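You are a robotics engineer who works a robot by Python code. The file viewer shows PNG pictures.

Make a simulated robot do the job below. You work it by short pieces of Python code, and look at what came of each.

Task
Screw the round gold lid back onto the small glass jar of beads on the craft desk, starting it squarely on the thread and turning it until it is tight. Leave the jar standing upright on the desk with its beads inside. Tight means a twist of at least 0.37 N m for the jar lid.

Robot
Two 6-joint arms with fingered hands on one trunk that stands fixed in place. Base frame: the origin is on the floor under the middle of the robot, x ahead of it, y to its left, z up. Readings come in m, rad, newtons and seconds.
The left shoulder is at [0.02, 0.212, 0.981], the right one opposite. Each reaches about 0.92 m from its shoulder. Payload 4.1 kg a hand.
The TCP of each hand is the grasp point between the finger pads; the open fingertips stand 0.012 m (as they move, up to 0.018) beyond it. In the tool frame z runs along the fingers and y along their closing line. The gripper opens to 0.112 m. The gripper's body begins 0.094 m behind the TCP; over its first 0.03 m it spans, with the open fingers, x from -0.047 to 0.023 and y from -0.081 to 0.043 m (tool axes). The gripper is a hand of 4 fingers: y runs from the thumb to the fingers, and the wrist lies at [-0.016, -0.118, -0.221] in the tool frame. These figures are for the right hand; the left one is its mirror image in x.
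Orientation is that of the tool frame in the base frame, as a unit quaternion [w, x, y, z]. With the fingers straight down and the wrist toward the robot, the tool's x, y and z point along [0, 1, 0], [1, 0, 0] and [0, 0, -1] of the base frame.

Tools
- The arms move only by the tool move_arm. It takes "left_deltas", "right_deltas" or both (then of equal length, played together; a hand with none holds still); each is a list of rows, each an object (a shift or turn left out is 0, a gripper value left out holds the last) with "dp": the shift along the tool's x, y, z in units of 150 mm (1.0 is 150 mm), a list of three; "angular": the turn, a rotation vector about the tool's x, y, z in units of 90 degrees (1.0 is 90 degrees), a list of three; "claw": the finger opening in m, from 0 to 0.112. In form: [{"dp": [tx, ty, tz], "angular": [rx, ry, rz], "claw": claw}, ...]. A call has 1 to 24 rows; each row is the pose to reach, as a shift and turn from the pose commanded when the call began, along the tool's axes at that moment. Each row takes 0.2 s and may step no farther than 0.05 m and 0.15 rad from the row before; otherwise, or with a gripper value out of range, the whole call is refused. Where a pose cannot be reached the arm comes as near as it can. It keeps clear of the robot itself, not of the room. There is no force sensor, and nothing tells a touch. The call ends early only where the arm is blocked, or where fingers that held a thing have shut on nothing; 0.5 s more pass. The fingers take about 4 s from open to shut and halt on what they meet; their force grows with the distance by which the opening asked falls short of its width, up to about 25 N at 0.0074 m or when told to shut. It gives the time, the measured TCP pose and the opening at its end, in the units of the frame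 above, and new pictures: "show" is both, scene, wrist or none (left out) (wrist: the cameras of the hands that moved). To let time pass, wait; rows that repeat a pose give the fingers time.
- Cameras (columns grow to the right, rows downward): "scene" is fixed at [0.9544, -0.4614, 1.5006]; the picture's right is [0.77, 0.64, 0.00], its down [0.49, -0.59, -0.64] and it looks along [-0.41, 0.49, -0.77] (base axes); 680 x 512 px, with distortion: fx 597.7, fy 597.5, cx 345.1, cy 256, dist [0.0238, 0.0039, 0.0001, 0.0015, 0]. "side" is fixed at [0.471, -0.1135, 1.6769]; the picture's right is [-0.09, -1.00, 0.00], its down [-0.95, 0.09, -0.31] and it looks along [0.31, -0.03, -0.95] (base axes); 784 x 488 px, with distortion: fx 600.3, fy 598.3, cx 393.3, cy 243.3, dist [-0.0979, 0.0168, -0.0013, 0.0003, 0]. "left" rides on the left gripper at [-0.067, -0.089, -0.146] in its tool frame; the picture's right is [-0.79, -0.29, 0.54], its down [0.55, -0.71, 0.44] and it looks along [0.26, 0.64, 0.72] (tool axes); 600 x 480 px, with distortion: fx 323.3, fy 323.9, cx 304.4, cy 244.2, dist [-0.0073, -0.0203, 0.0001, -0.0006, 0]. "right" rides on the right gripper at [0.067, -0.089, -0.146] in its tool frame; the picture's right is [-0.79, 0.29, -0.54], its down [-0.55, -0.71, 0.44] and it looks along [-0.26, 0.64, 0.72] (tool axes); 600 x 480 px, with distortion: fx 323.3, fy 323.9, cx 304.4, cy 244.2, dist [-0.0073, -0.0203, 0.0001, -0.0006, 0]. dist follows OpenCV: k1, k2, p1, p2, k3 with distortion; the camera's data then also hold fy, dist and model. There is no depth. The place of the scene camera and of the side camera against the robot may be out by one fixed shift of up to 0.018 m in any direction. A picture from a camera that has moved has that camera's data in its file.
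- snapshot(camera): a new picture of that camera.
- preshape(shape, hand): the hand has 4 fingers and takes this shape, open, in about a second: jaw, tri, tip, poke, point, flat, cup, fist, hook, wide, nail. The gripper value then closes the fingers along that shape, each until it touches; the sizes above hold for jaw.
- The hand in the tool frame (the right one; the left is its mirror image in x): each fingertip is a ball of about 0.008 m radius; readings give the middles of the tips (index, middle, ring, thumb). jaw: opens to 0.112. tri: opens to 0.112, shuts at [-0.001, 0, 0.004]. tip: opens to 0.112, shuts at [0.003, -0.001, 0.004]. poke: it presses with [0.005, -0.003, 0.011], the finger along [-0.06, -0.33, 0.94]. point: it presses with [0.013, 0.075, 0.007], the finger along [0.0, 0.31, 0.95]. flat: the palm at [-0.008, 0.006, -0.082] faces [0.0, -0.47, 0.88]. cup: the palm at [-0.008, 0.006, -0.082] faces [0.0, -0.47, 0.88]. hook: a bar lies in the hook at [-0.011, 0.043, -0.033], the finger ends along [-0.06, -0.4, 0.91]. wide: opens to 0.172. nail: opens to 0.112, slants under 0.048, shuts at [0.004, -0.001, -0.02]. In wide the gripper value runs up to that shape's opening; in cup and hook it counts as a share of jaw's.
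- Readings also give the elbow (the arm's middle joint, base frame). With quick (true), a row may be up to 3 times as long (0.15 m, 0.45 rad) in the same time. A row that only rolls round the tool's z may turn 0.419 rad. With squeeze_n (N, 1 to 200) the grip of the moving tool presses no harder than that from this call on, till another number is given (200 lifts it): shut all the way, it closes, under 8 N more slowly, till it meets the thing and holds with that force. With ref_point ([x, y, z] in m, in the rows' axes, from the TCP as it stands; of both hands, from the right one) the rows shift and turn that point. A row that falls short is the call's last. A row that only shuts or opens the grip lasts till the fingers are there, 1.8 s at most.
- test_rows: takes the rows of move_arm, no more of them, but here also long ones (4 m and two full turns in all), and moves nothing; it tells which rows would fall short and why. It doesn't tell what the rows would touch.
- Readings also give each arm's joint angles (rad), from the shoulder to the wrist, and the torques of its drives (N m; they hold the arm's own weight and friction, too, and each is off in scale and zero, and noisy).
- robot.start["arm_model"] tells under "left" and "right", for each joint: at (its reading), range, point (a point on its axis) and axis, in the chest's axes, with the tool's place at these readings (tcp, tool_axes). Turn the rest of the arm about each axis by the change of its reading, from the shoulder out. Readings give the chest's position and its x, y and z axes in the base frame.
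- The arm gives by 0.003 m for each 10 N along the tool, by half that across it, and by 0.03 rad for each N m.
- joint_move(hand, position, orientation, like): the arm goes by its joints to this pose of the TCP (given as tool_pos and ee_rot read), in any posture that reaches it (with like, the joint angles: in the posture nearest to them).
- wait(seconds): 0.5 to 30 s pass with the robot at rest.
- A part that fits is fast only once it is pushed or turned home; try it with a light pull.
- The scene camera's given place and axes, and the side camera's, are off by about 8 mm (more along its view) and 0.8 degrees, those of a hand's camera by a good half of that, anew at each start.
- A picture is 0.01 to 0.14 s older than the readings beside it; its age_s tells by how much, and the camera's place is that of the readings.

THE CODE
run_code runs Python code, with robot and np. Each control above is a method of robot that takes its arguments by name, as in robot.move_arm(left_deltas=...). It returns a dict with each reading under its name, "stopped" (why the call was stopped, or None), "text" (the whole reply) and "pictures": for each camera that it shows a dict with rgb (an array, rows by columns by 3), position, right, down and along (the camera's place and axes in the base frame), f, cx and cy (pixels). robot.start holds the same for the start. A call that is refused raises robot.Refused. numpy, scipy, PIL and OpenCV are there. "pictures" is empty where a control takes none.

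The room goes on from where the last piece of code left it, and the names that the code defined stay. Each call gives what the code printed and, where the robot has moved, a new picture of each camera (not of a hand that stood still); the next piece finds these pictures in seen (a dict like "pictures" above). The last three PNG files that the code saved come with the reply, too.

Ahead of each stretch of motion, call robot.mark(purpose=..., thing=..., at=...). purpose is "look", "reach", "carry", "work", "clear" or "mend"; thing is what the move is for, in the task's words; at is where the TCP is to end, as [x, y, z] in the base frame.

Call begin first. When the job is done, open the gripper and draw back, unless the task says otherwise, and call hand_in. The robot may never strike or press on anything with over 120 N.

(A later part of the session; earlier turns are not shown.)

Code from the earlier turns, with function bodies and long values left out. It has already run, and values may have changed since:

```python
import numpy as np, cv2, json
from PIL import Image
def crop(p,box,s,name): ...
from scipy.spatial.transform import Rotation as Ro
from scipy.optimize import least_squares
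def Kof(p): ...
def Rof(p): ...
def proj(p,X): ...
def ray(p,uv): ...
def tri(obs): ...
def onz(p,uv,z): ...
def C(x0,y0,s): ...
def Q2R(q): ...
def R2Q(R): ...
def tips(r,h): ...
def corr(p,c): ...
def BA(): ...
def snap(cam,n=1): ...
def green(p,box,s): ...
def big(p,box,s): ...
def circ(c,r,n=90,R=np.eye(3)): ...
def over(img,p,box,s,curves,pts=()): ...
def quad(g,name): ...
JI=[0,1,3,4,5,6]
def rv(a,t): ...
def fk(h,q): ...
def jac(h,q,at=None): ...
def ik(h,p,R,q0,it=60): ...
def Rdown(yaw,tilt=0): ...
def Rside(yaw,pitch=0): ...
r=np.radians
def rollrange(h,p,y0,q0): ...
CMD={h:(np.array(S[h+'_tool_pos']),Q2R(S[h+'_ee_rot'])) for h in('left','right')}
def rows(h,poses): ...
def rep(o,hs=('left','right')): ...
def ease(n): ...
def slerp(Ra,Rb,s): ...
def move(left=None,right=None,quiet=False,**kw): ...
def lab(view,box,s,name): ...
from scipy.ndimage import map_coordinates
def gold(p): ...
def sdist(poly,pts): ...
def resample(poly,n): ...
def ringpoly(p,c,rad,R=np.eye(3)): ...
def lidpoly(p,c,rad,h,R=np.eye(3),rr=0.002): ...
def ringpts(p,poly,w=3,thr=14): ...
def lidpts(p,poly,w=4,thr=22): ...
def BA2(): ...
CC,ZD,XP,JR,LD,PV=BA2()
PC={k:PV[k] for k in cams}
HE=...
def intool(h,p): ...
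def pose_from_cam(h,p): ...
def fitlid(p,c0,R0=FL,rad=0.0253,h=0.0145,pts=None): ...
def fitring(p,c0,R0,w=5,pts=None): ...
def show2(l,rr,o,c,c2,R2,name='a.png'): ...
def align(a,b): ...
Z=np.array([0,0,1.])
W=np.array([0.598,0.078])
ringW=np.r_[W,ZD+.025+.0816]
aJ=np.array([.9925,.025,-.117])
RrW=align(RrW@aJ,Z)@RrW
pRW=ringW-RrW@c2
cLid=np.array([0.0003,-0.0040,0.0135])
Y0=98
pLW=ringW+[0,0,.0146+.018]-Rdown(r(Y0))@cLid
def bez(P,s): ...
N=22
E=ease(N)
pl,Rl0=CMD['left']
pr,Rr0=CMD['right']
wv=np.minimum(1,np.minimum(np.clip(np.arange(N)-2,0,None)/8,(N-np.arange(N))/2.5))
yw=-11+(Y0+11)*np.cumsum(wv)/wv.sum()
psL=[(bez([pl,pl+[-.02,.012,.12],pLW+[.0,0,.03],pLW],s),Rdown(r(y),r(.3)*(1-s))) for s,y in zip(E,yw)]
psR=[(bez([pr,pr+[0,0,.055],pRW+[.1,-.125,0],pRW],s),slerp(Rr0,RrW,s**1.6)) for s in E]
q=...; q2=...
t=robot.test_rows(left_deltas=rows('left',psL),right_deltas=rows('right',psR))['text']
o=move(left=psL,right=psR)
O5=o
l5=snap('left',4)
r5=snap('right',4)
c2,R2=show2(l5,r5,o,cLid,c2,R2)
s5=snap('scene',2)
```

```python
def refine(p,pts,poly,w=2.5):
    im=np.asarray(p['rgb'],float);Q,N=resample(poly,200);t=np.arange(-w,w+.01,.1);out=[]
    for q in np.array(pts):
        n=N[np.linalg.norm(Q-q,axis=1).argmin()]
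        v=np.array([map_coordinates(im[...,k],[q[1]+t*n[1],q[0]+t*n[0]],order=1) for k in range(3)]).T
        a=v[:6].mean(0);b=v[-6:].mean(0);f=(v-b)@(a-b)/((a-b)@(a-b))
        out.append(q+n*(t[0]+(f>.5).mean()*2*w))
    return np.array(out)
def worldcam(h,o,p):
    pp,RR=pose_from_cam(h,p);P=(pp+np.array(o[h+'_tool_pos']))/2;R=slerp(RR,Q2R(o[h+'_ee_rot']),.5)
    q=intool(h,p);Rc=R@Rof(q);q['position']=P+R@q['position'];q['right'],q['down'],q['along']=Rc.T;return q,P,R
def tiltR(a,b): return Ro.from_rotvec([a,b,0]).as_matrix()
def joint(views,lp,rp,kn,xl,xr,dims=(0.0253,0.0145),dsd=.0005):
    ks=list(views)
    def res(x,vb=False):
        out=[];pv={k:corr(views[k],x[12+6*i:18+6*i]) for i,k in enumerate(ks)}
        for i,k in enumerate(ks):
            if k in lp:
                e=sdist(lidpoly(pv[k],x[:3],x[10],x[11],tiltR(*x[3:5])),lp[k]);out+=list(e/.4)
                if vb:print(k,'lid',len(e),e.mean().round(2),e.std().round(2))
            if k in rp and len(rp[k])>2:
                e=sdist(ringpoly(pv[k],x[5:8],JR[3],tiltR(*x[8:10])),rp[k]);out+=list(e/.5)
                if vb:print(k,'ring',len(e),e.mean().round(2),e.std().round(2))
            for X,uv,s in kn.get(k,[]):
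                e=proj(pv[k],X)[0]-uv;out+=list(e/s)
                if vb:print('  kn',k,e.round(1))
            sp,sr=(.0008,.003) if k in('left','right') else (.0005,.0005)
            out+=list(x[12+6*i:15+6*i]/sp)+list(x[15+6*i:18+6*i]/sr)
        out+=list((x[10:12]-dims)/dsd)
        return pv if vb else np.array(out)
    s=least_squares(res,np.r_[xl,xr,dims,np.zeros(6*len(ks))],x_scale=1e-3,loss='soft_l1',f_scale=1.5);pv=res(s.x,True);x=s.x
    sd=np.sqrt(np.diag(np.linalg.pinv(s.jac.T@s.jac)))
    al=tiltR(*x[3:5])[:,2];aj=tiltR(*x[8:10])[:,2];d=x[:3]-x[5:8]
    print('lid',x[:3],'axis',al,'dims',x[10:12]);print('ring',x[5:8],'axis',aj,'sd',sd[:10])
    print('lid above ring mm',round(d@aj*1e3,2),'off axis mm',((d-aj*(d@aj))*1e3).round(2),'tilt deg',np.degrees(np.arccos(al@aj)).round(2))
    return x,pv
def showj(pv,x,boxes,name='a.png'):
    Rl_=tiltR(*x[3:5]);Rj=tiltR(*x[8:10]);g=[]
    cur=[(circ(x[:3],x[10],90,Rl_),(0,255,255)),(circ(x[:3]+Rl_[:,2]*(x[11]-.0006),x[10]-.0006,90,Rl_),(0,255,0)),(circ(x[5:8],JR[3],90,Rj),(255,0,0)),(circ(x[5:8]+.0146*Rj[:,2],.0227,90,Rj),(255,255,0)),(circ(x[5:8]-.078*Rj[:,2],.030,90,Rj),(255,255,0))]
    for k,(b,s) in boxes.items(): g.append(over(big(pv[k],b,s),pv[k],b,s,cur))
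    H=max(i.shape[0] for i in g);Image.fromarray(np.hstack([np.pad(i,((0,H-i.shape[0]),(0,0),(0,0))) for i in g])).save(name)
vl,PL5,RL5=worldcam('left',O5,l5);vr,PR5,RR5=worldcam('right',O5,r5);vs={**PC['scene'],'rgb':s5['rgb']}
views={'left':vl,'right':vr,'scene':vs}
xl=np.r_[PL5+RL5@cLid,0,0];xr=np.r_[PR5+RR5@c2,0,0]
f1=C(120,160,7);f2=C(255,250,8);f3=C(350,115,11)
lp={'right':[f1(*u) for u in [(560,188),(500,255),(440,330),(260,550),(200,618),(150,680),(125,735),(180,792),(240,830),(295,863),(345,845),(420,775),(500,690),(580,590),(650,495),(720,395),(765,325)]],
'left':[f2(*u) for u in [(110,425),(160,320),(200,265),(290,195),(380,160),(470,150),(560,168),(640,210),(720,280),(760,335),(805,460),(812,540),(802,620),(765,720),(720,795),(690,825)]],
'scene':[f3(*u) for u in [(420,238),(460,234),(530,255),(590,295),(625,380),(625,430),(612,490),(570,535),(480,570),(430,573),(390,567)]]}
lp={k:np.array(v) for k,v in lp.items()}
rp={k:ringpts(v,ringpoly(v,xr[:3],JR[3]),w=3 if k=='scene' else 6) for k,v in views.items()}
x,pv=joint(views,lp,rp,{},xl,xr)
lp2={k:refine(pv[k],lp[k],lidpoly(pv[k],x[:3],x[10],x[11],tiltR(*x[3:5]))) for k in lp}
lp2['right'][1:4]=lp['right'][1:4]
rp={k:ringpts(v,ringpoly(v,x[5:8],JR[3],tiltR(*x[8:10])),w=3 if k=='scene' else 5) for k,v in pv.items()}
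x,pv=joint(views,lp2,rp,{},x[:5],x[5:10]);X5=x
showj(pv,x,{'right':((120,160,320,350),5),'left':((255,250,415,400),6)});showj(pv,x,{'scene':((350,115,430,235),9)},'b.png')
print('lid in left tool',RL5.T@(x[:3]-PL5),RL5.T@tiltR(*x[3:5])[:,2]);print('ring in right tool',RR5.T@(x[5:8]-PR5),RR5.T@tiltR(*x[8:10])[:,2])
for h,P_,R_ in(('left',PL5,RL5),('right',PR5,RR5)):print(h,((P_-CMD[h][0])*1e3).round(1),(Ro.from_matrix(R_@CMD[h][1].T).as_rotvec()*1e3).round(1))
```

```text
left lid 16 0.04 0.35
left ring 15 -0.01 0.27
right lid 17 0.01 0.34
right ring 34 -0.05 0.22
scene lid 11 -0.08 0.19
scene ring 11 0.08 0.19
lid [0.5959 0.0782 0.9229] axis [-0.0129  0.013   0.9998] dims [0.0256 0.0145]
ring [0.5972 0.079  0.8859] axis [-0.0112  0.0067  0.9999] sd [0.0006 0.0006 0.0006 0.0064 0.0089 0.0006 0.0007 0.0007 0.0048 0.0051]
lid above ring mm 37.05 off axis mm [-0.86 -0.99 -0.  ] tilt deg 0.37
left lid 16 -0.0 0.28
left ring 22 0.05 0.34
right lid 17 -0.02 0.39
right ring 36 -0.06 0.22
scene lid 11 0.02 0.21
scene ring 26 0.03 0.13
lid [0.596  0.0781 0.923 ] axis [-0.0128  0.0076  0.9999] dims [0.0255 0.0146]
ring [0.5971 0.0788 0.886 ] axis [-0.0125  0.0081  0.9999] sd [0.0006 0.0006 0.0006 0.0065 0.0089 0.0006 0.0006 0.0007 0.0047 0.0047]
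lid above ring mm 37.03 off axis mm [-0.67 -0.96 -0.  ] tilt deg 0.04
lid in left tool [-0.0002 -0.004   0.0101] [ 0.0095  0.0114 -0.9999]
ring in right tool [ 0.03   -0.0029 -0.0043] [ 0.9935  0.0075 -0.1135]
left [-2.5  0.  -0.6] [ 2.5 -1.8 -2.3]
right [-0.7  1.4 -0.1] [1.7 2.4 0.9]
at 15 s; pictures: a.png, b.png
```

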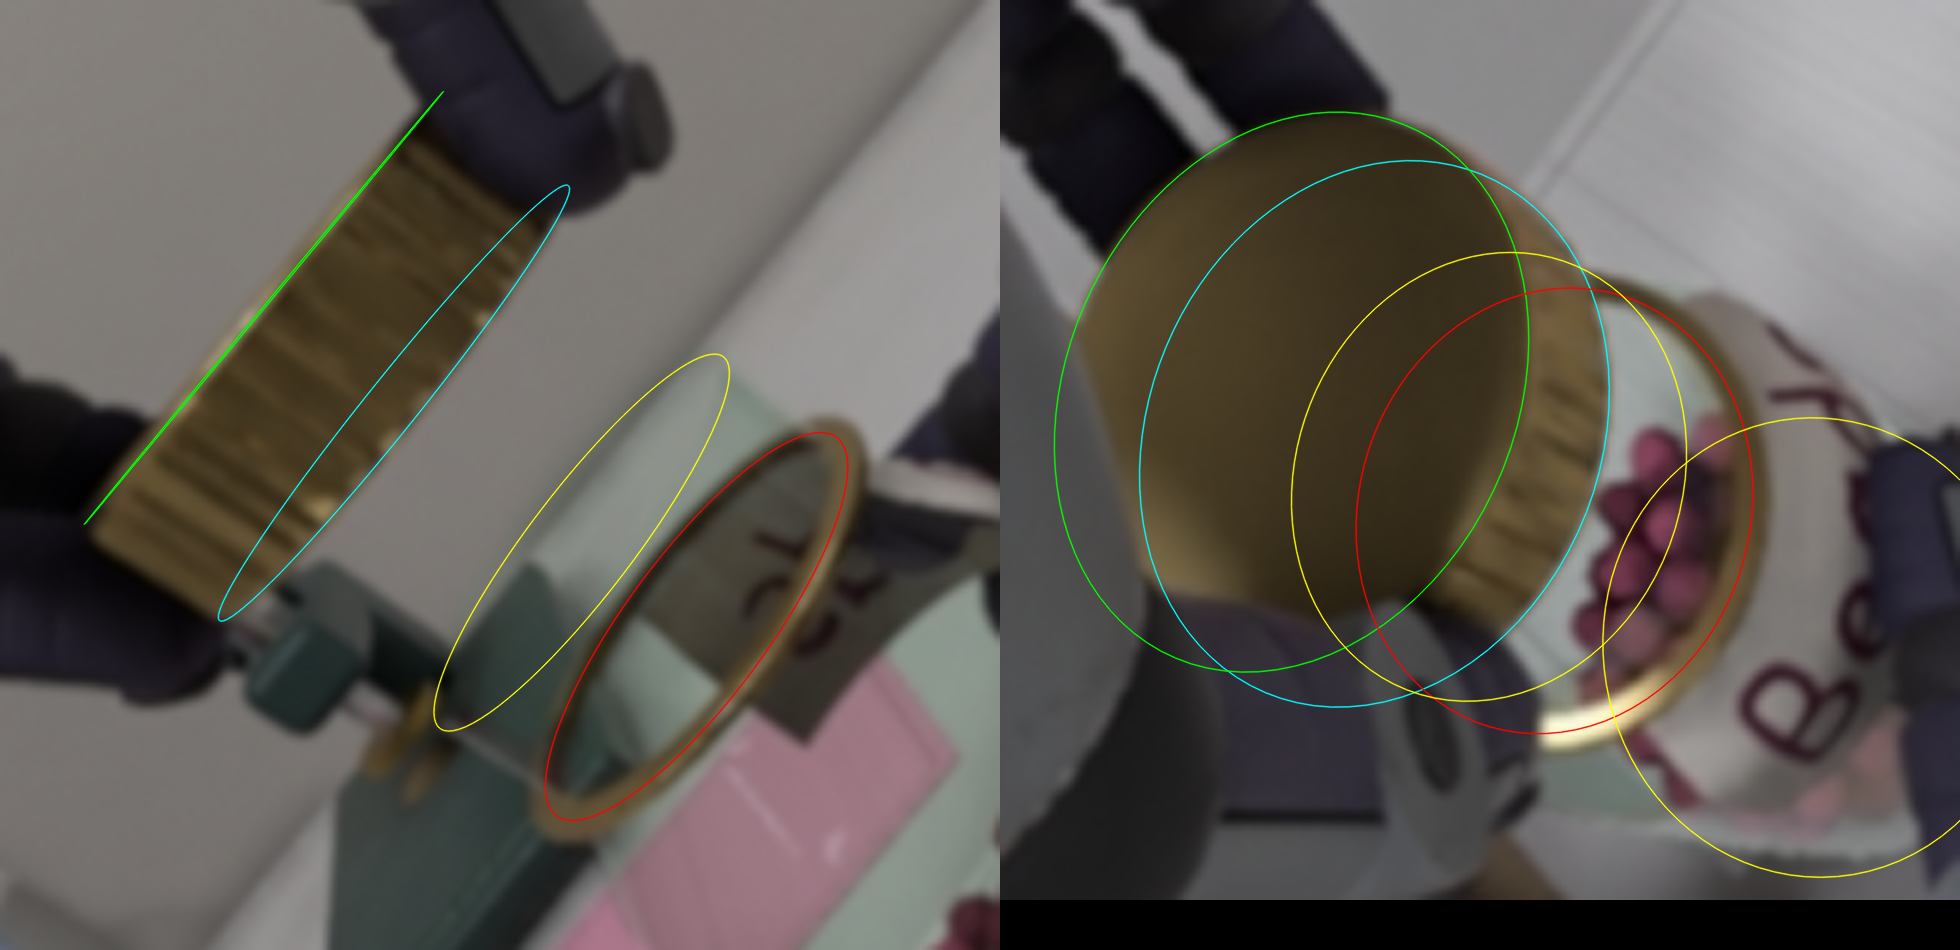

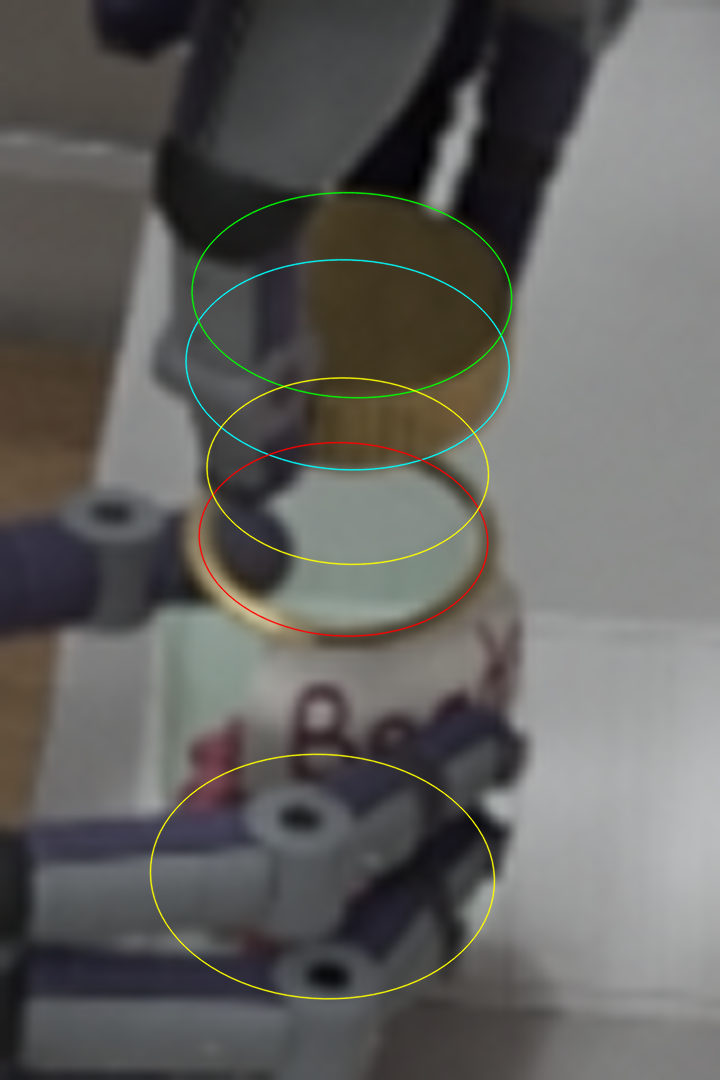

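```python
aj=tiltR(*X5[8:10])[:,2];d=X5[:3]-X5[5:8];off=d-aj*(d@aj);h0=d@aj
pl,Rl0=CMD['left']
robot.mark(purpose='carry',thing='round gold lid onto the jar thread',at=(pl-off-aj*(h0-.010)).tolist())
ps=[(pl-off*min(1,s*2)-aj*(h0-.010)*s,Rl0) for s in(.18,.42,.64,.8,.91,1)]
o=move(left=ps);O6=o
l6=snap('left',4);r6=snap('right',4);s6=snap('scene',2)
def upright(p,o,half=(0.06,0.045),res=12000):
    # the right hand camera's picture, redrawn on an upright plane through the jar's axis
    pt=intool('right',p);c=RING_T[0];a=RING_T[1];v=c-pt['position'];v-=a*(v@a);v/=np.linalg.norm(v);u=np.cross(v,a)
    xs=np.arange(-half[0],half[0],1/res);ys=np.arange(half[1],-.02,-1/res)
    G=c+xs[None,:,None]*u+ys[:,None,None]*a;Xc=(G-pt['position'])@Rof(pt);n=Xc[...,:2]/Xc[...,2:];k=pt['dist'];r2_=(n**2).sum(-1);x_,y_=n[...,0],n[...,1];f=1+k[0]*r2_+k[1]*r2_**2
    U=(x_*f+2*k[2]*x_*y_+k[3]*(r2_+2*x_**2))*pt['f']+pt['cx'];Vv=(y_*f+k[2]*(r2_+2*y_**2)+2*k[3]*x_*y_)*pt['fy']+pt['cy']
    img=cv2.remap(np.asarray(p['rgb'],np.float32),U.astype(np.float32),Vv.astype(np.float32),cv2.INTER_CUBIC);img=np.ascontiguousarray(np.clip(img*1.4,0,255).astype(np.uint8))
    for mm in range(0,45,5):
        y=int(round((half[1]-mm/1e3)*res));x0=int(half[0]*res);cv2.line(img,(x0-8,y),(x0+8,y),(255,0,0),1);cv2.putText(img,str(mm),(x0+12,y+4),0,.4,(255,0,0))
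    return img
RING_T=(np.array([0.0304,-0.0025,-0.003]),np.array([0.9935,0.0075,-0.1135]))
Image.fromarray(np.vstack([upright(r5,O5),upright(r6,O6)])).save('a.png')
Image.fromarray(np.hstack([big(l5,(255,250,395,400),6),big(l6,(255,250,395,400),6)])).save('b.png')
```

```text
t 17.1 stopped None
left pos [0.5986 0.0814 0.9062] err mm [-0.1 -1.3 -0.5] rot mrad [ 2.   0.1 -1.6] w 0.0371
   q [-0.527, 1.171, 0.0, 0.88, -0.764, 1.754, 2.377] tau [-6.55, -16.74, -0.79, -9.05, -2.21, 0.2, 0.2]
   tips [[-0.0082, 0.025, 0.0041], [0.011, 0.024, 0.0042], [0.028, -0.0242, -0.063], [0.0001, -0.0343, 0.0034]]
right pos [0.6005 0.0775 0.8555] err mm [-1.   0.7 -0.3] rot mrad [0.3 2.3 2.1] w 0.0487
   q [-0.36, 1.126, 0.0, 2.033, -0.124, -1.335, 1.171] tau [-7.1, -19.4, 0.24, -2.78, -0.67, -1.56, -0.05]
   tips [[0.009, 0.0328, 0.004], [-0.0105, 0.0337, 0.0054], [-0.0313, 0.0321, -0.0003], [-0.0002, -0.0364, 0.003]]
at 17 s; pictures: scene, left, side, a.png, b.png
```

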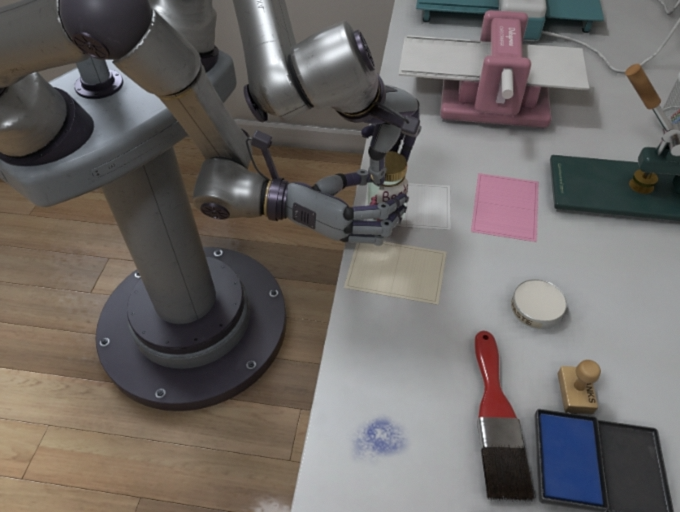

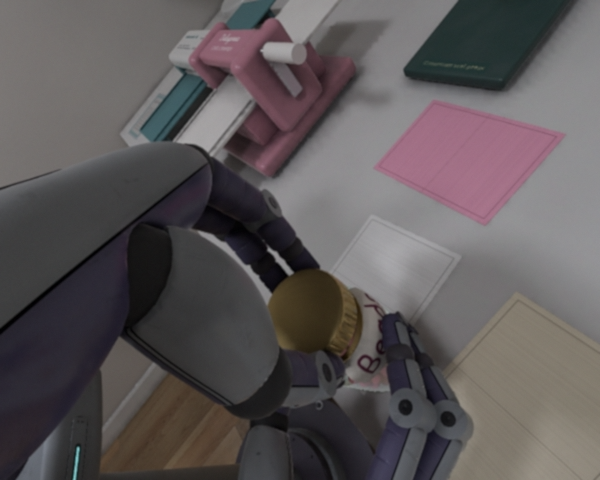

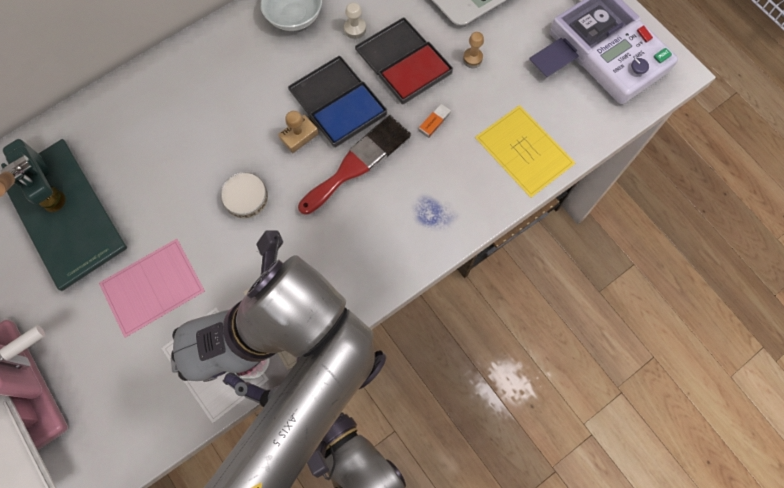

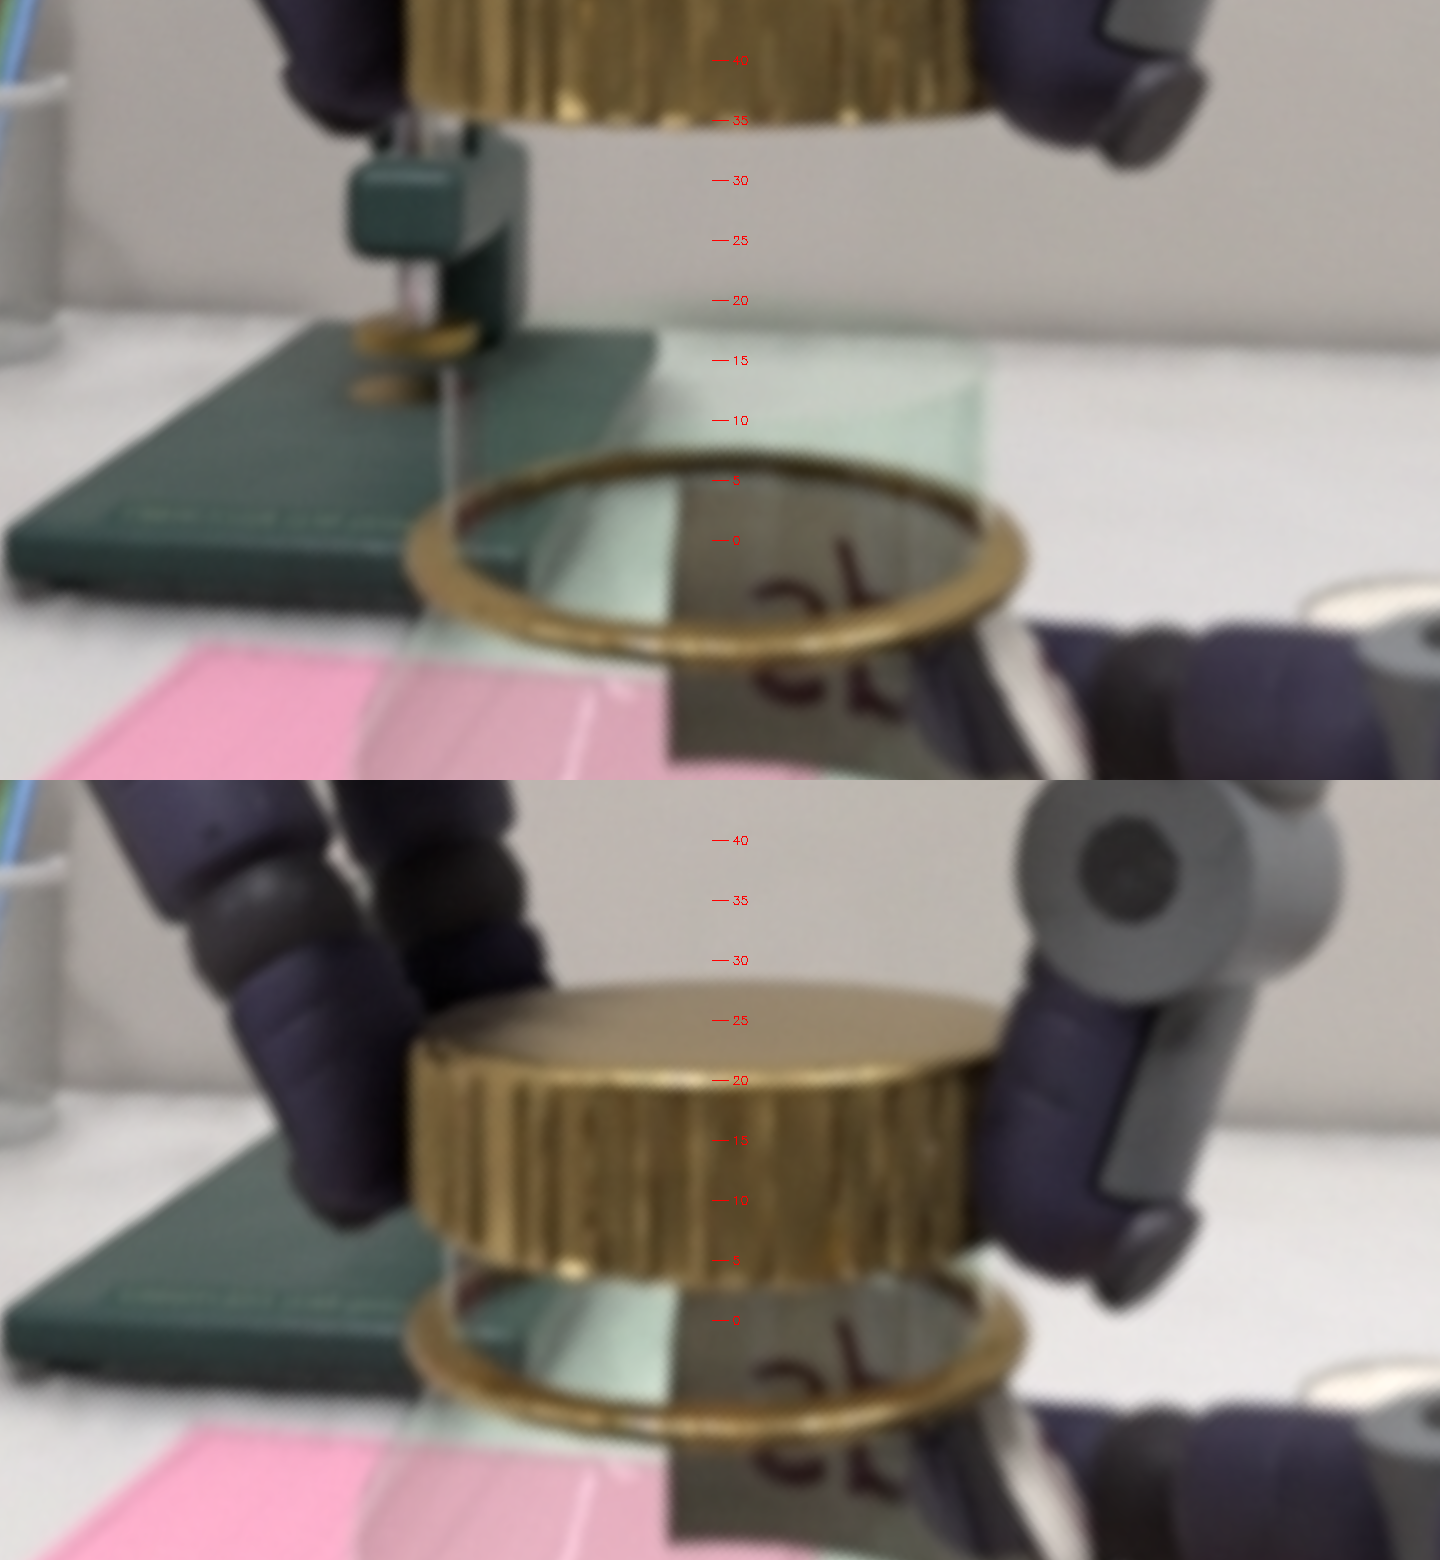

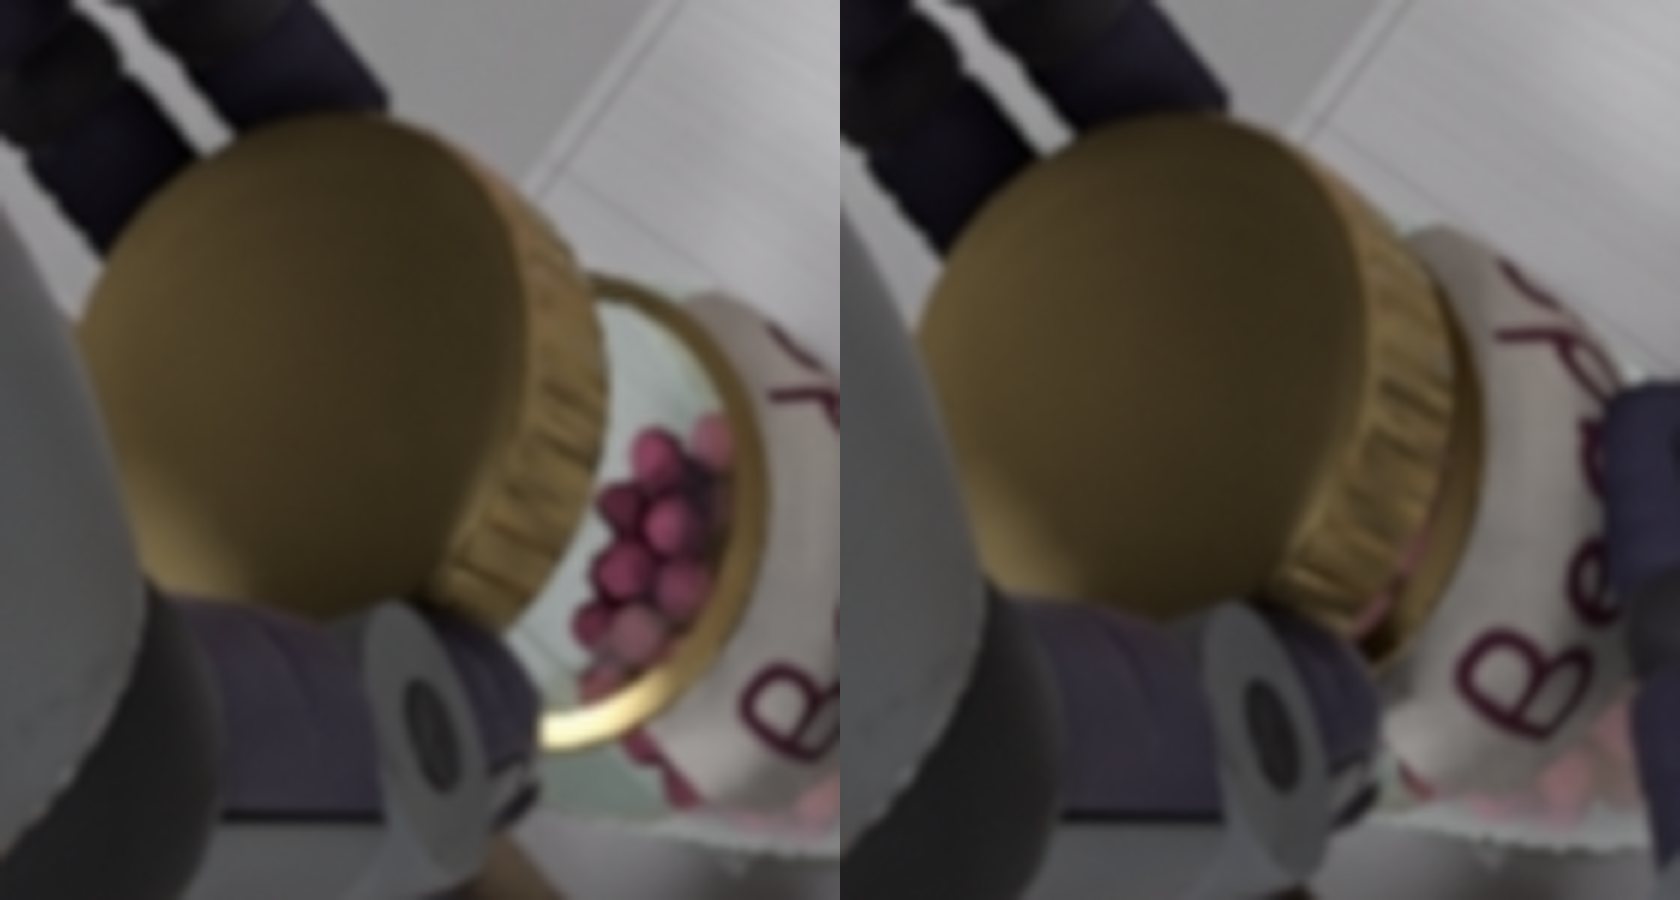

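```python
pl,Rl0=CMD['left']
o=move(left=[(pl-aj*s,Rl0) for s in(.002,.004,.006)]);O7=o
l7=snap('left',4);r7=snap('right',4);s7=snap('scene',2)
Image.fromarray(np.vstack([upright(r6,O6),upright(r7,O7)])).save('a.png')
Image.fromarray(np.hstack([big(l6,(255,250,395,400),6),big(l7,(255,250,395,400),6)])).save('b.png')
```

```text
t 17.8 stopped None
left pos [0.5975 0.082  0.9021] err mm [-1.3 -0.7  1.4] rot mrad [ 4.   0.3 -1.6] w 0.0371
   q [-0.525, 1.169, 0.0, 0.901, -0.764, 1.742, 2.389] tau [-6.02, -15.74, -0.37, -8.31, -1.67, -0.38, 0.2]
   tips [[-0.0082, 0.025, 0.0041], [0.011, 0.024, 0.0042], [0.028, -0.0242, -0.063], [0.0001, -0.0343, 0.0034]]
right pos [0.6005 0.0773 0.8556] err mm [-1.   0.5 -0.2] rot mrad [ 0.2  7.2 -1.3] w 0.0484
   q [-0.36, 1.127, 0.0, 2.032, -0.124, -1.332, 1.171] tau [-8.38, -21.34, 0.0, -3.98, -1.29, -2.4, 0.16]
   tips [[0.009, 0.0328, 0.004], [-0.0105, 0.0337, 0.0054], [-0.0313, 0.0321, -0.0003], [-0.0003, -0.0357, 0.0032]]
at 18 s; pictures: scene, left, side, a.png, b.png
```

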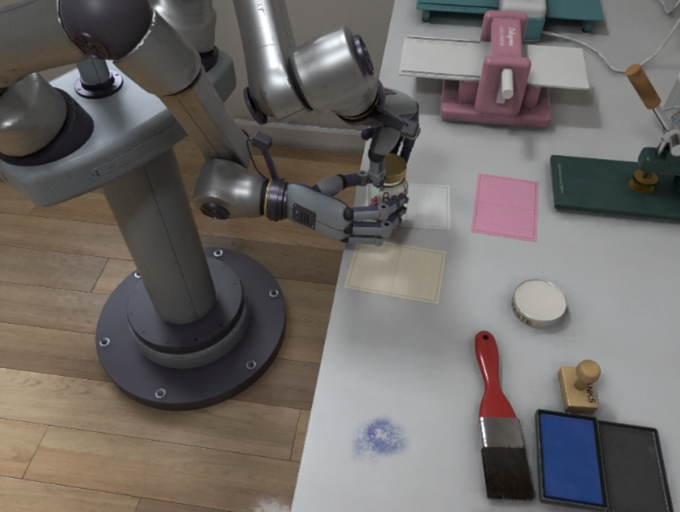

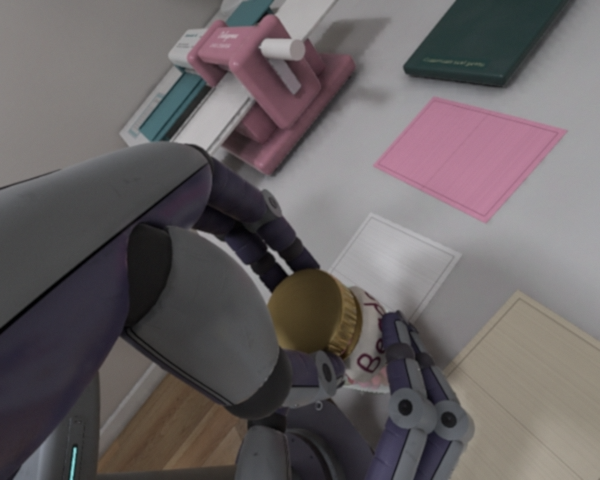

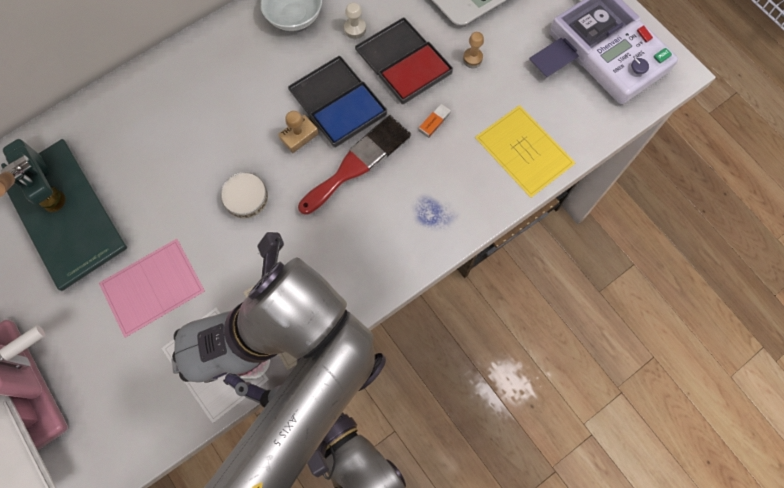

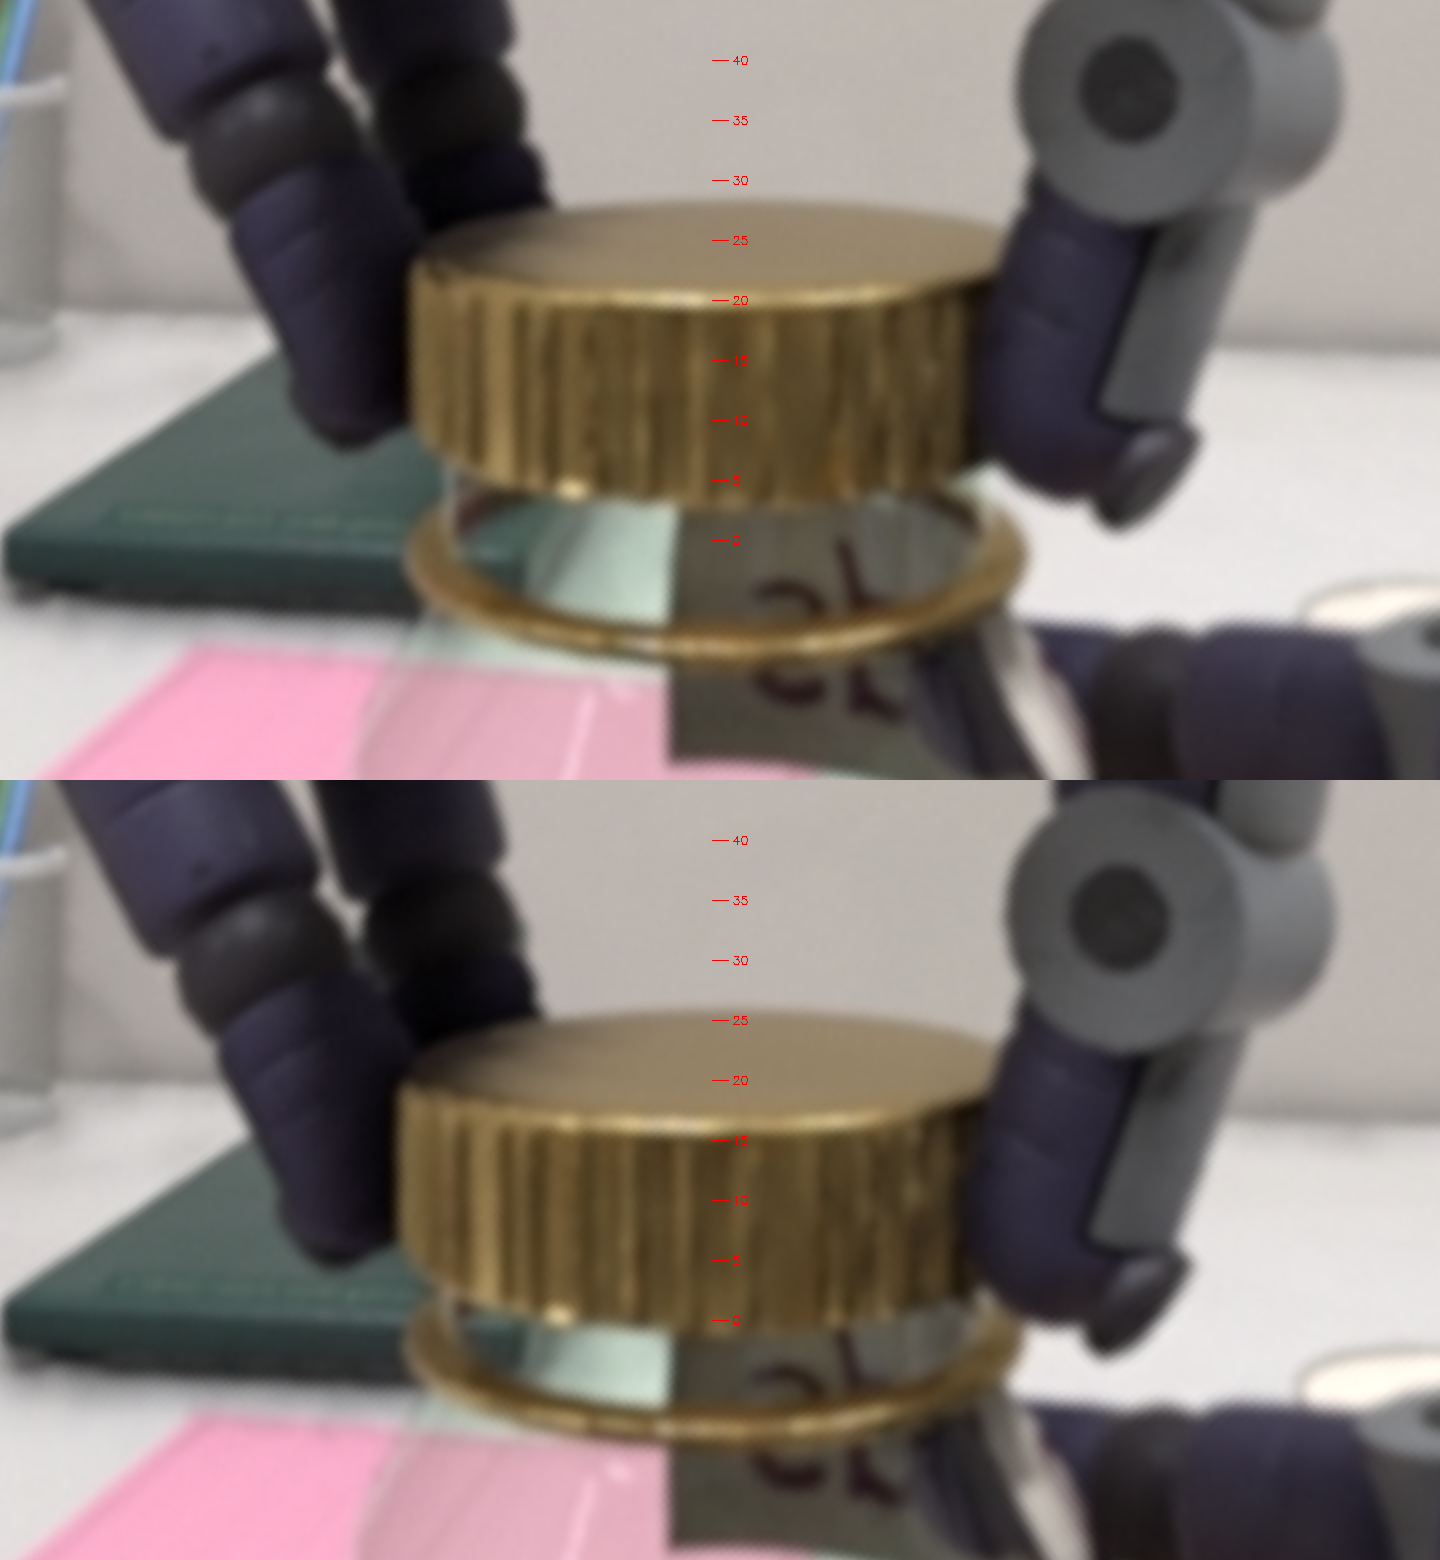

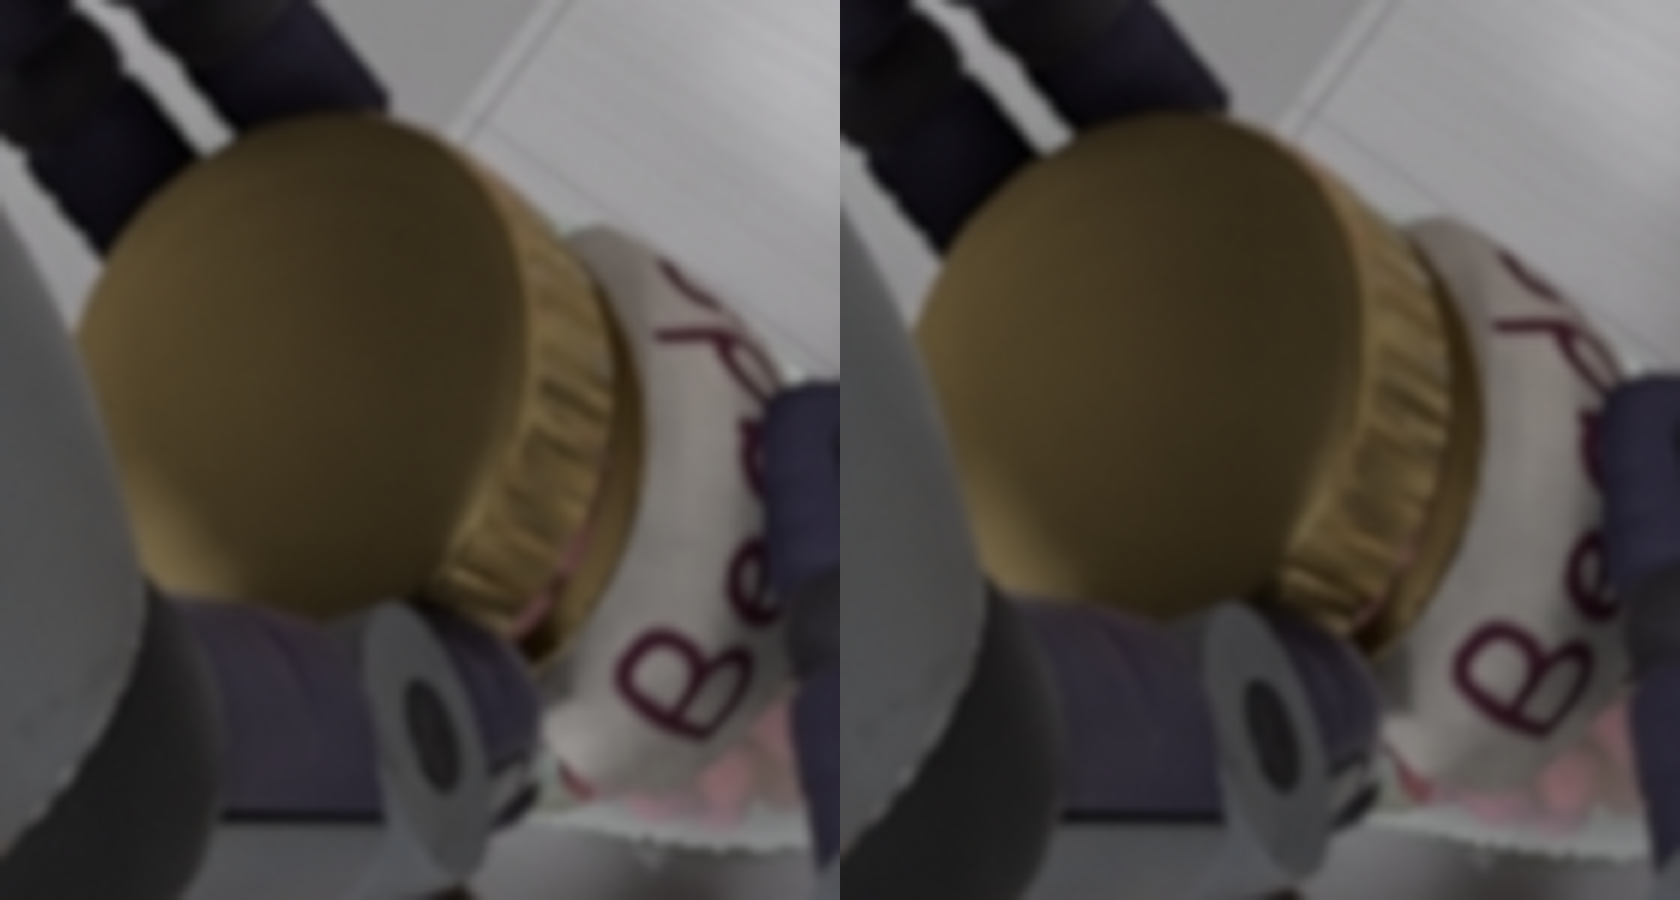

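```python
cL=np.array([-0.0002,-0.004,0.0101])
def screw(angs,pitch=0.004,shift=np.zeros(3),axis=None):
    a=aj if axis is None else axis
    p,R=CMD['left'];c=p+R@cL;out=[]
    for t in angs:
        Rn_=rv(a,-r(t))@R;out.append((c+shift*t/angs[-1]-a*pitch*t/360-Rn_@cL,Rn_))
    return out
def wrench(o,ob,h='right'):
    q=np.array(o[h+'_joint angles']);_,_,Jm=jac(h,q,at=X5[5:8]+[0,0,.01]);dt=(np.array(o[h+'_joint torques'])-ob[h+'_joint torques'])[JI]
    sg=np.array([.3,.4,.25,.06,.06,.03]);Aa=np.vstack([Jm.T/sg[:,None],np.diag([.05,.05,.05,5,5,.5])])
    return -np.linalg.lstsq(Aa,np.r_[dt/sg,np.zeros(6)],rcond=None)[0]
print('wrench on right',wrench(O7,O6).round(2))
print(robot.test_rows(left_deltas=rows('left',screw(np.linspace(10,175,18))))['text'])
ps=screw(np.cumsum([4,6]+[8.3]*11))
robot.mark(purpose='work',thing='round gold lid: screw clockwise onto the jar',at=ps[-1][0].tolist())
o=move(left=ps);O8=o;TURN=101.3
def look(prev):
    l=snap('left',3);rr=snap('right',3)
    Image.fromarray(np.vstack([upright(prev[1],None),upright(rr,None)])).save('a.png')
    Image.fromarray(np.hstack([big(prev[0],(255,250,395,400),6),big(l,(255,250,395,400),6)])).save('b.png')
    return l,rr
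K8=look((l7,r7));print('wrench on right',wrench(o,O6).round(2))
```

```text
wrench on right [-0.21 -0.79 -3.73 -0.12  0.02 -0.2 ]
every row is in reach
left fingertips at the last pose, as now bent (base frame): [[0.598, 0.049, 0.895], [0.616, 0.054, 0.895], [0.62, 0.106, 0.961], [0.592, 0.108, 0.894]]
t 20.8 stopped None
left pos [0.6011 0.0791 0.9019] err mm [-2.3  0.4  2.3] rot mrad [ 6.6 -1.4  3.8] w 0.0372
   q [-0.311, 0.639, 0.0, 1.941, -1.665, 0.44, 1.665] tau [-4.84, -11.56, -0.62, -7.72, -0.79, -0.34, 0.11]
   tips [[-0.0082, 0.025, 0.0041], [0.011, 0.024, 0.0042], [0.028, -0.0242, -0.063], [0.0001, -0.0343, 0.0034]]
right pos [0.6007 0.0777 0.8567] err mm [-0.8  0.9  0.9] rot mrad [ 1.1  5.9 -2. ] w 0.0481
   q [-0.361, 1.127, 0.0, 2.032, -0.122, -1.335, 1.171] tau [-8.12, -21.58, 0.24, -3.84, -1.23, -2.57, 0.05]
   tips [[0.009, 0.0328, 0.004], [-0.0105, 0.0337, 0.0054], [-0.0313, 0.0321, -0.0003], [0.0006, -0.0359, 0.0026]]
wrench on right [ 0.82  0.26 -4.06 -0.02  0.12 -0.18]
at 21 s; pictures: scene, left, side, a.png, b.png
```

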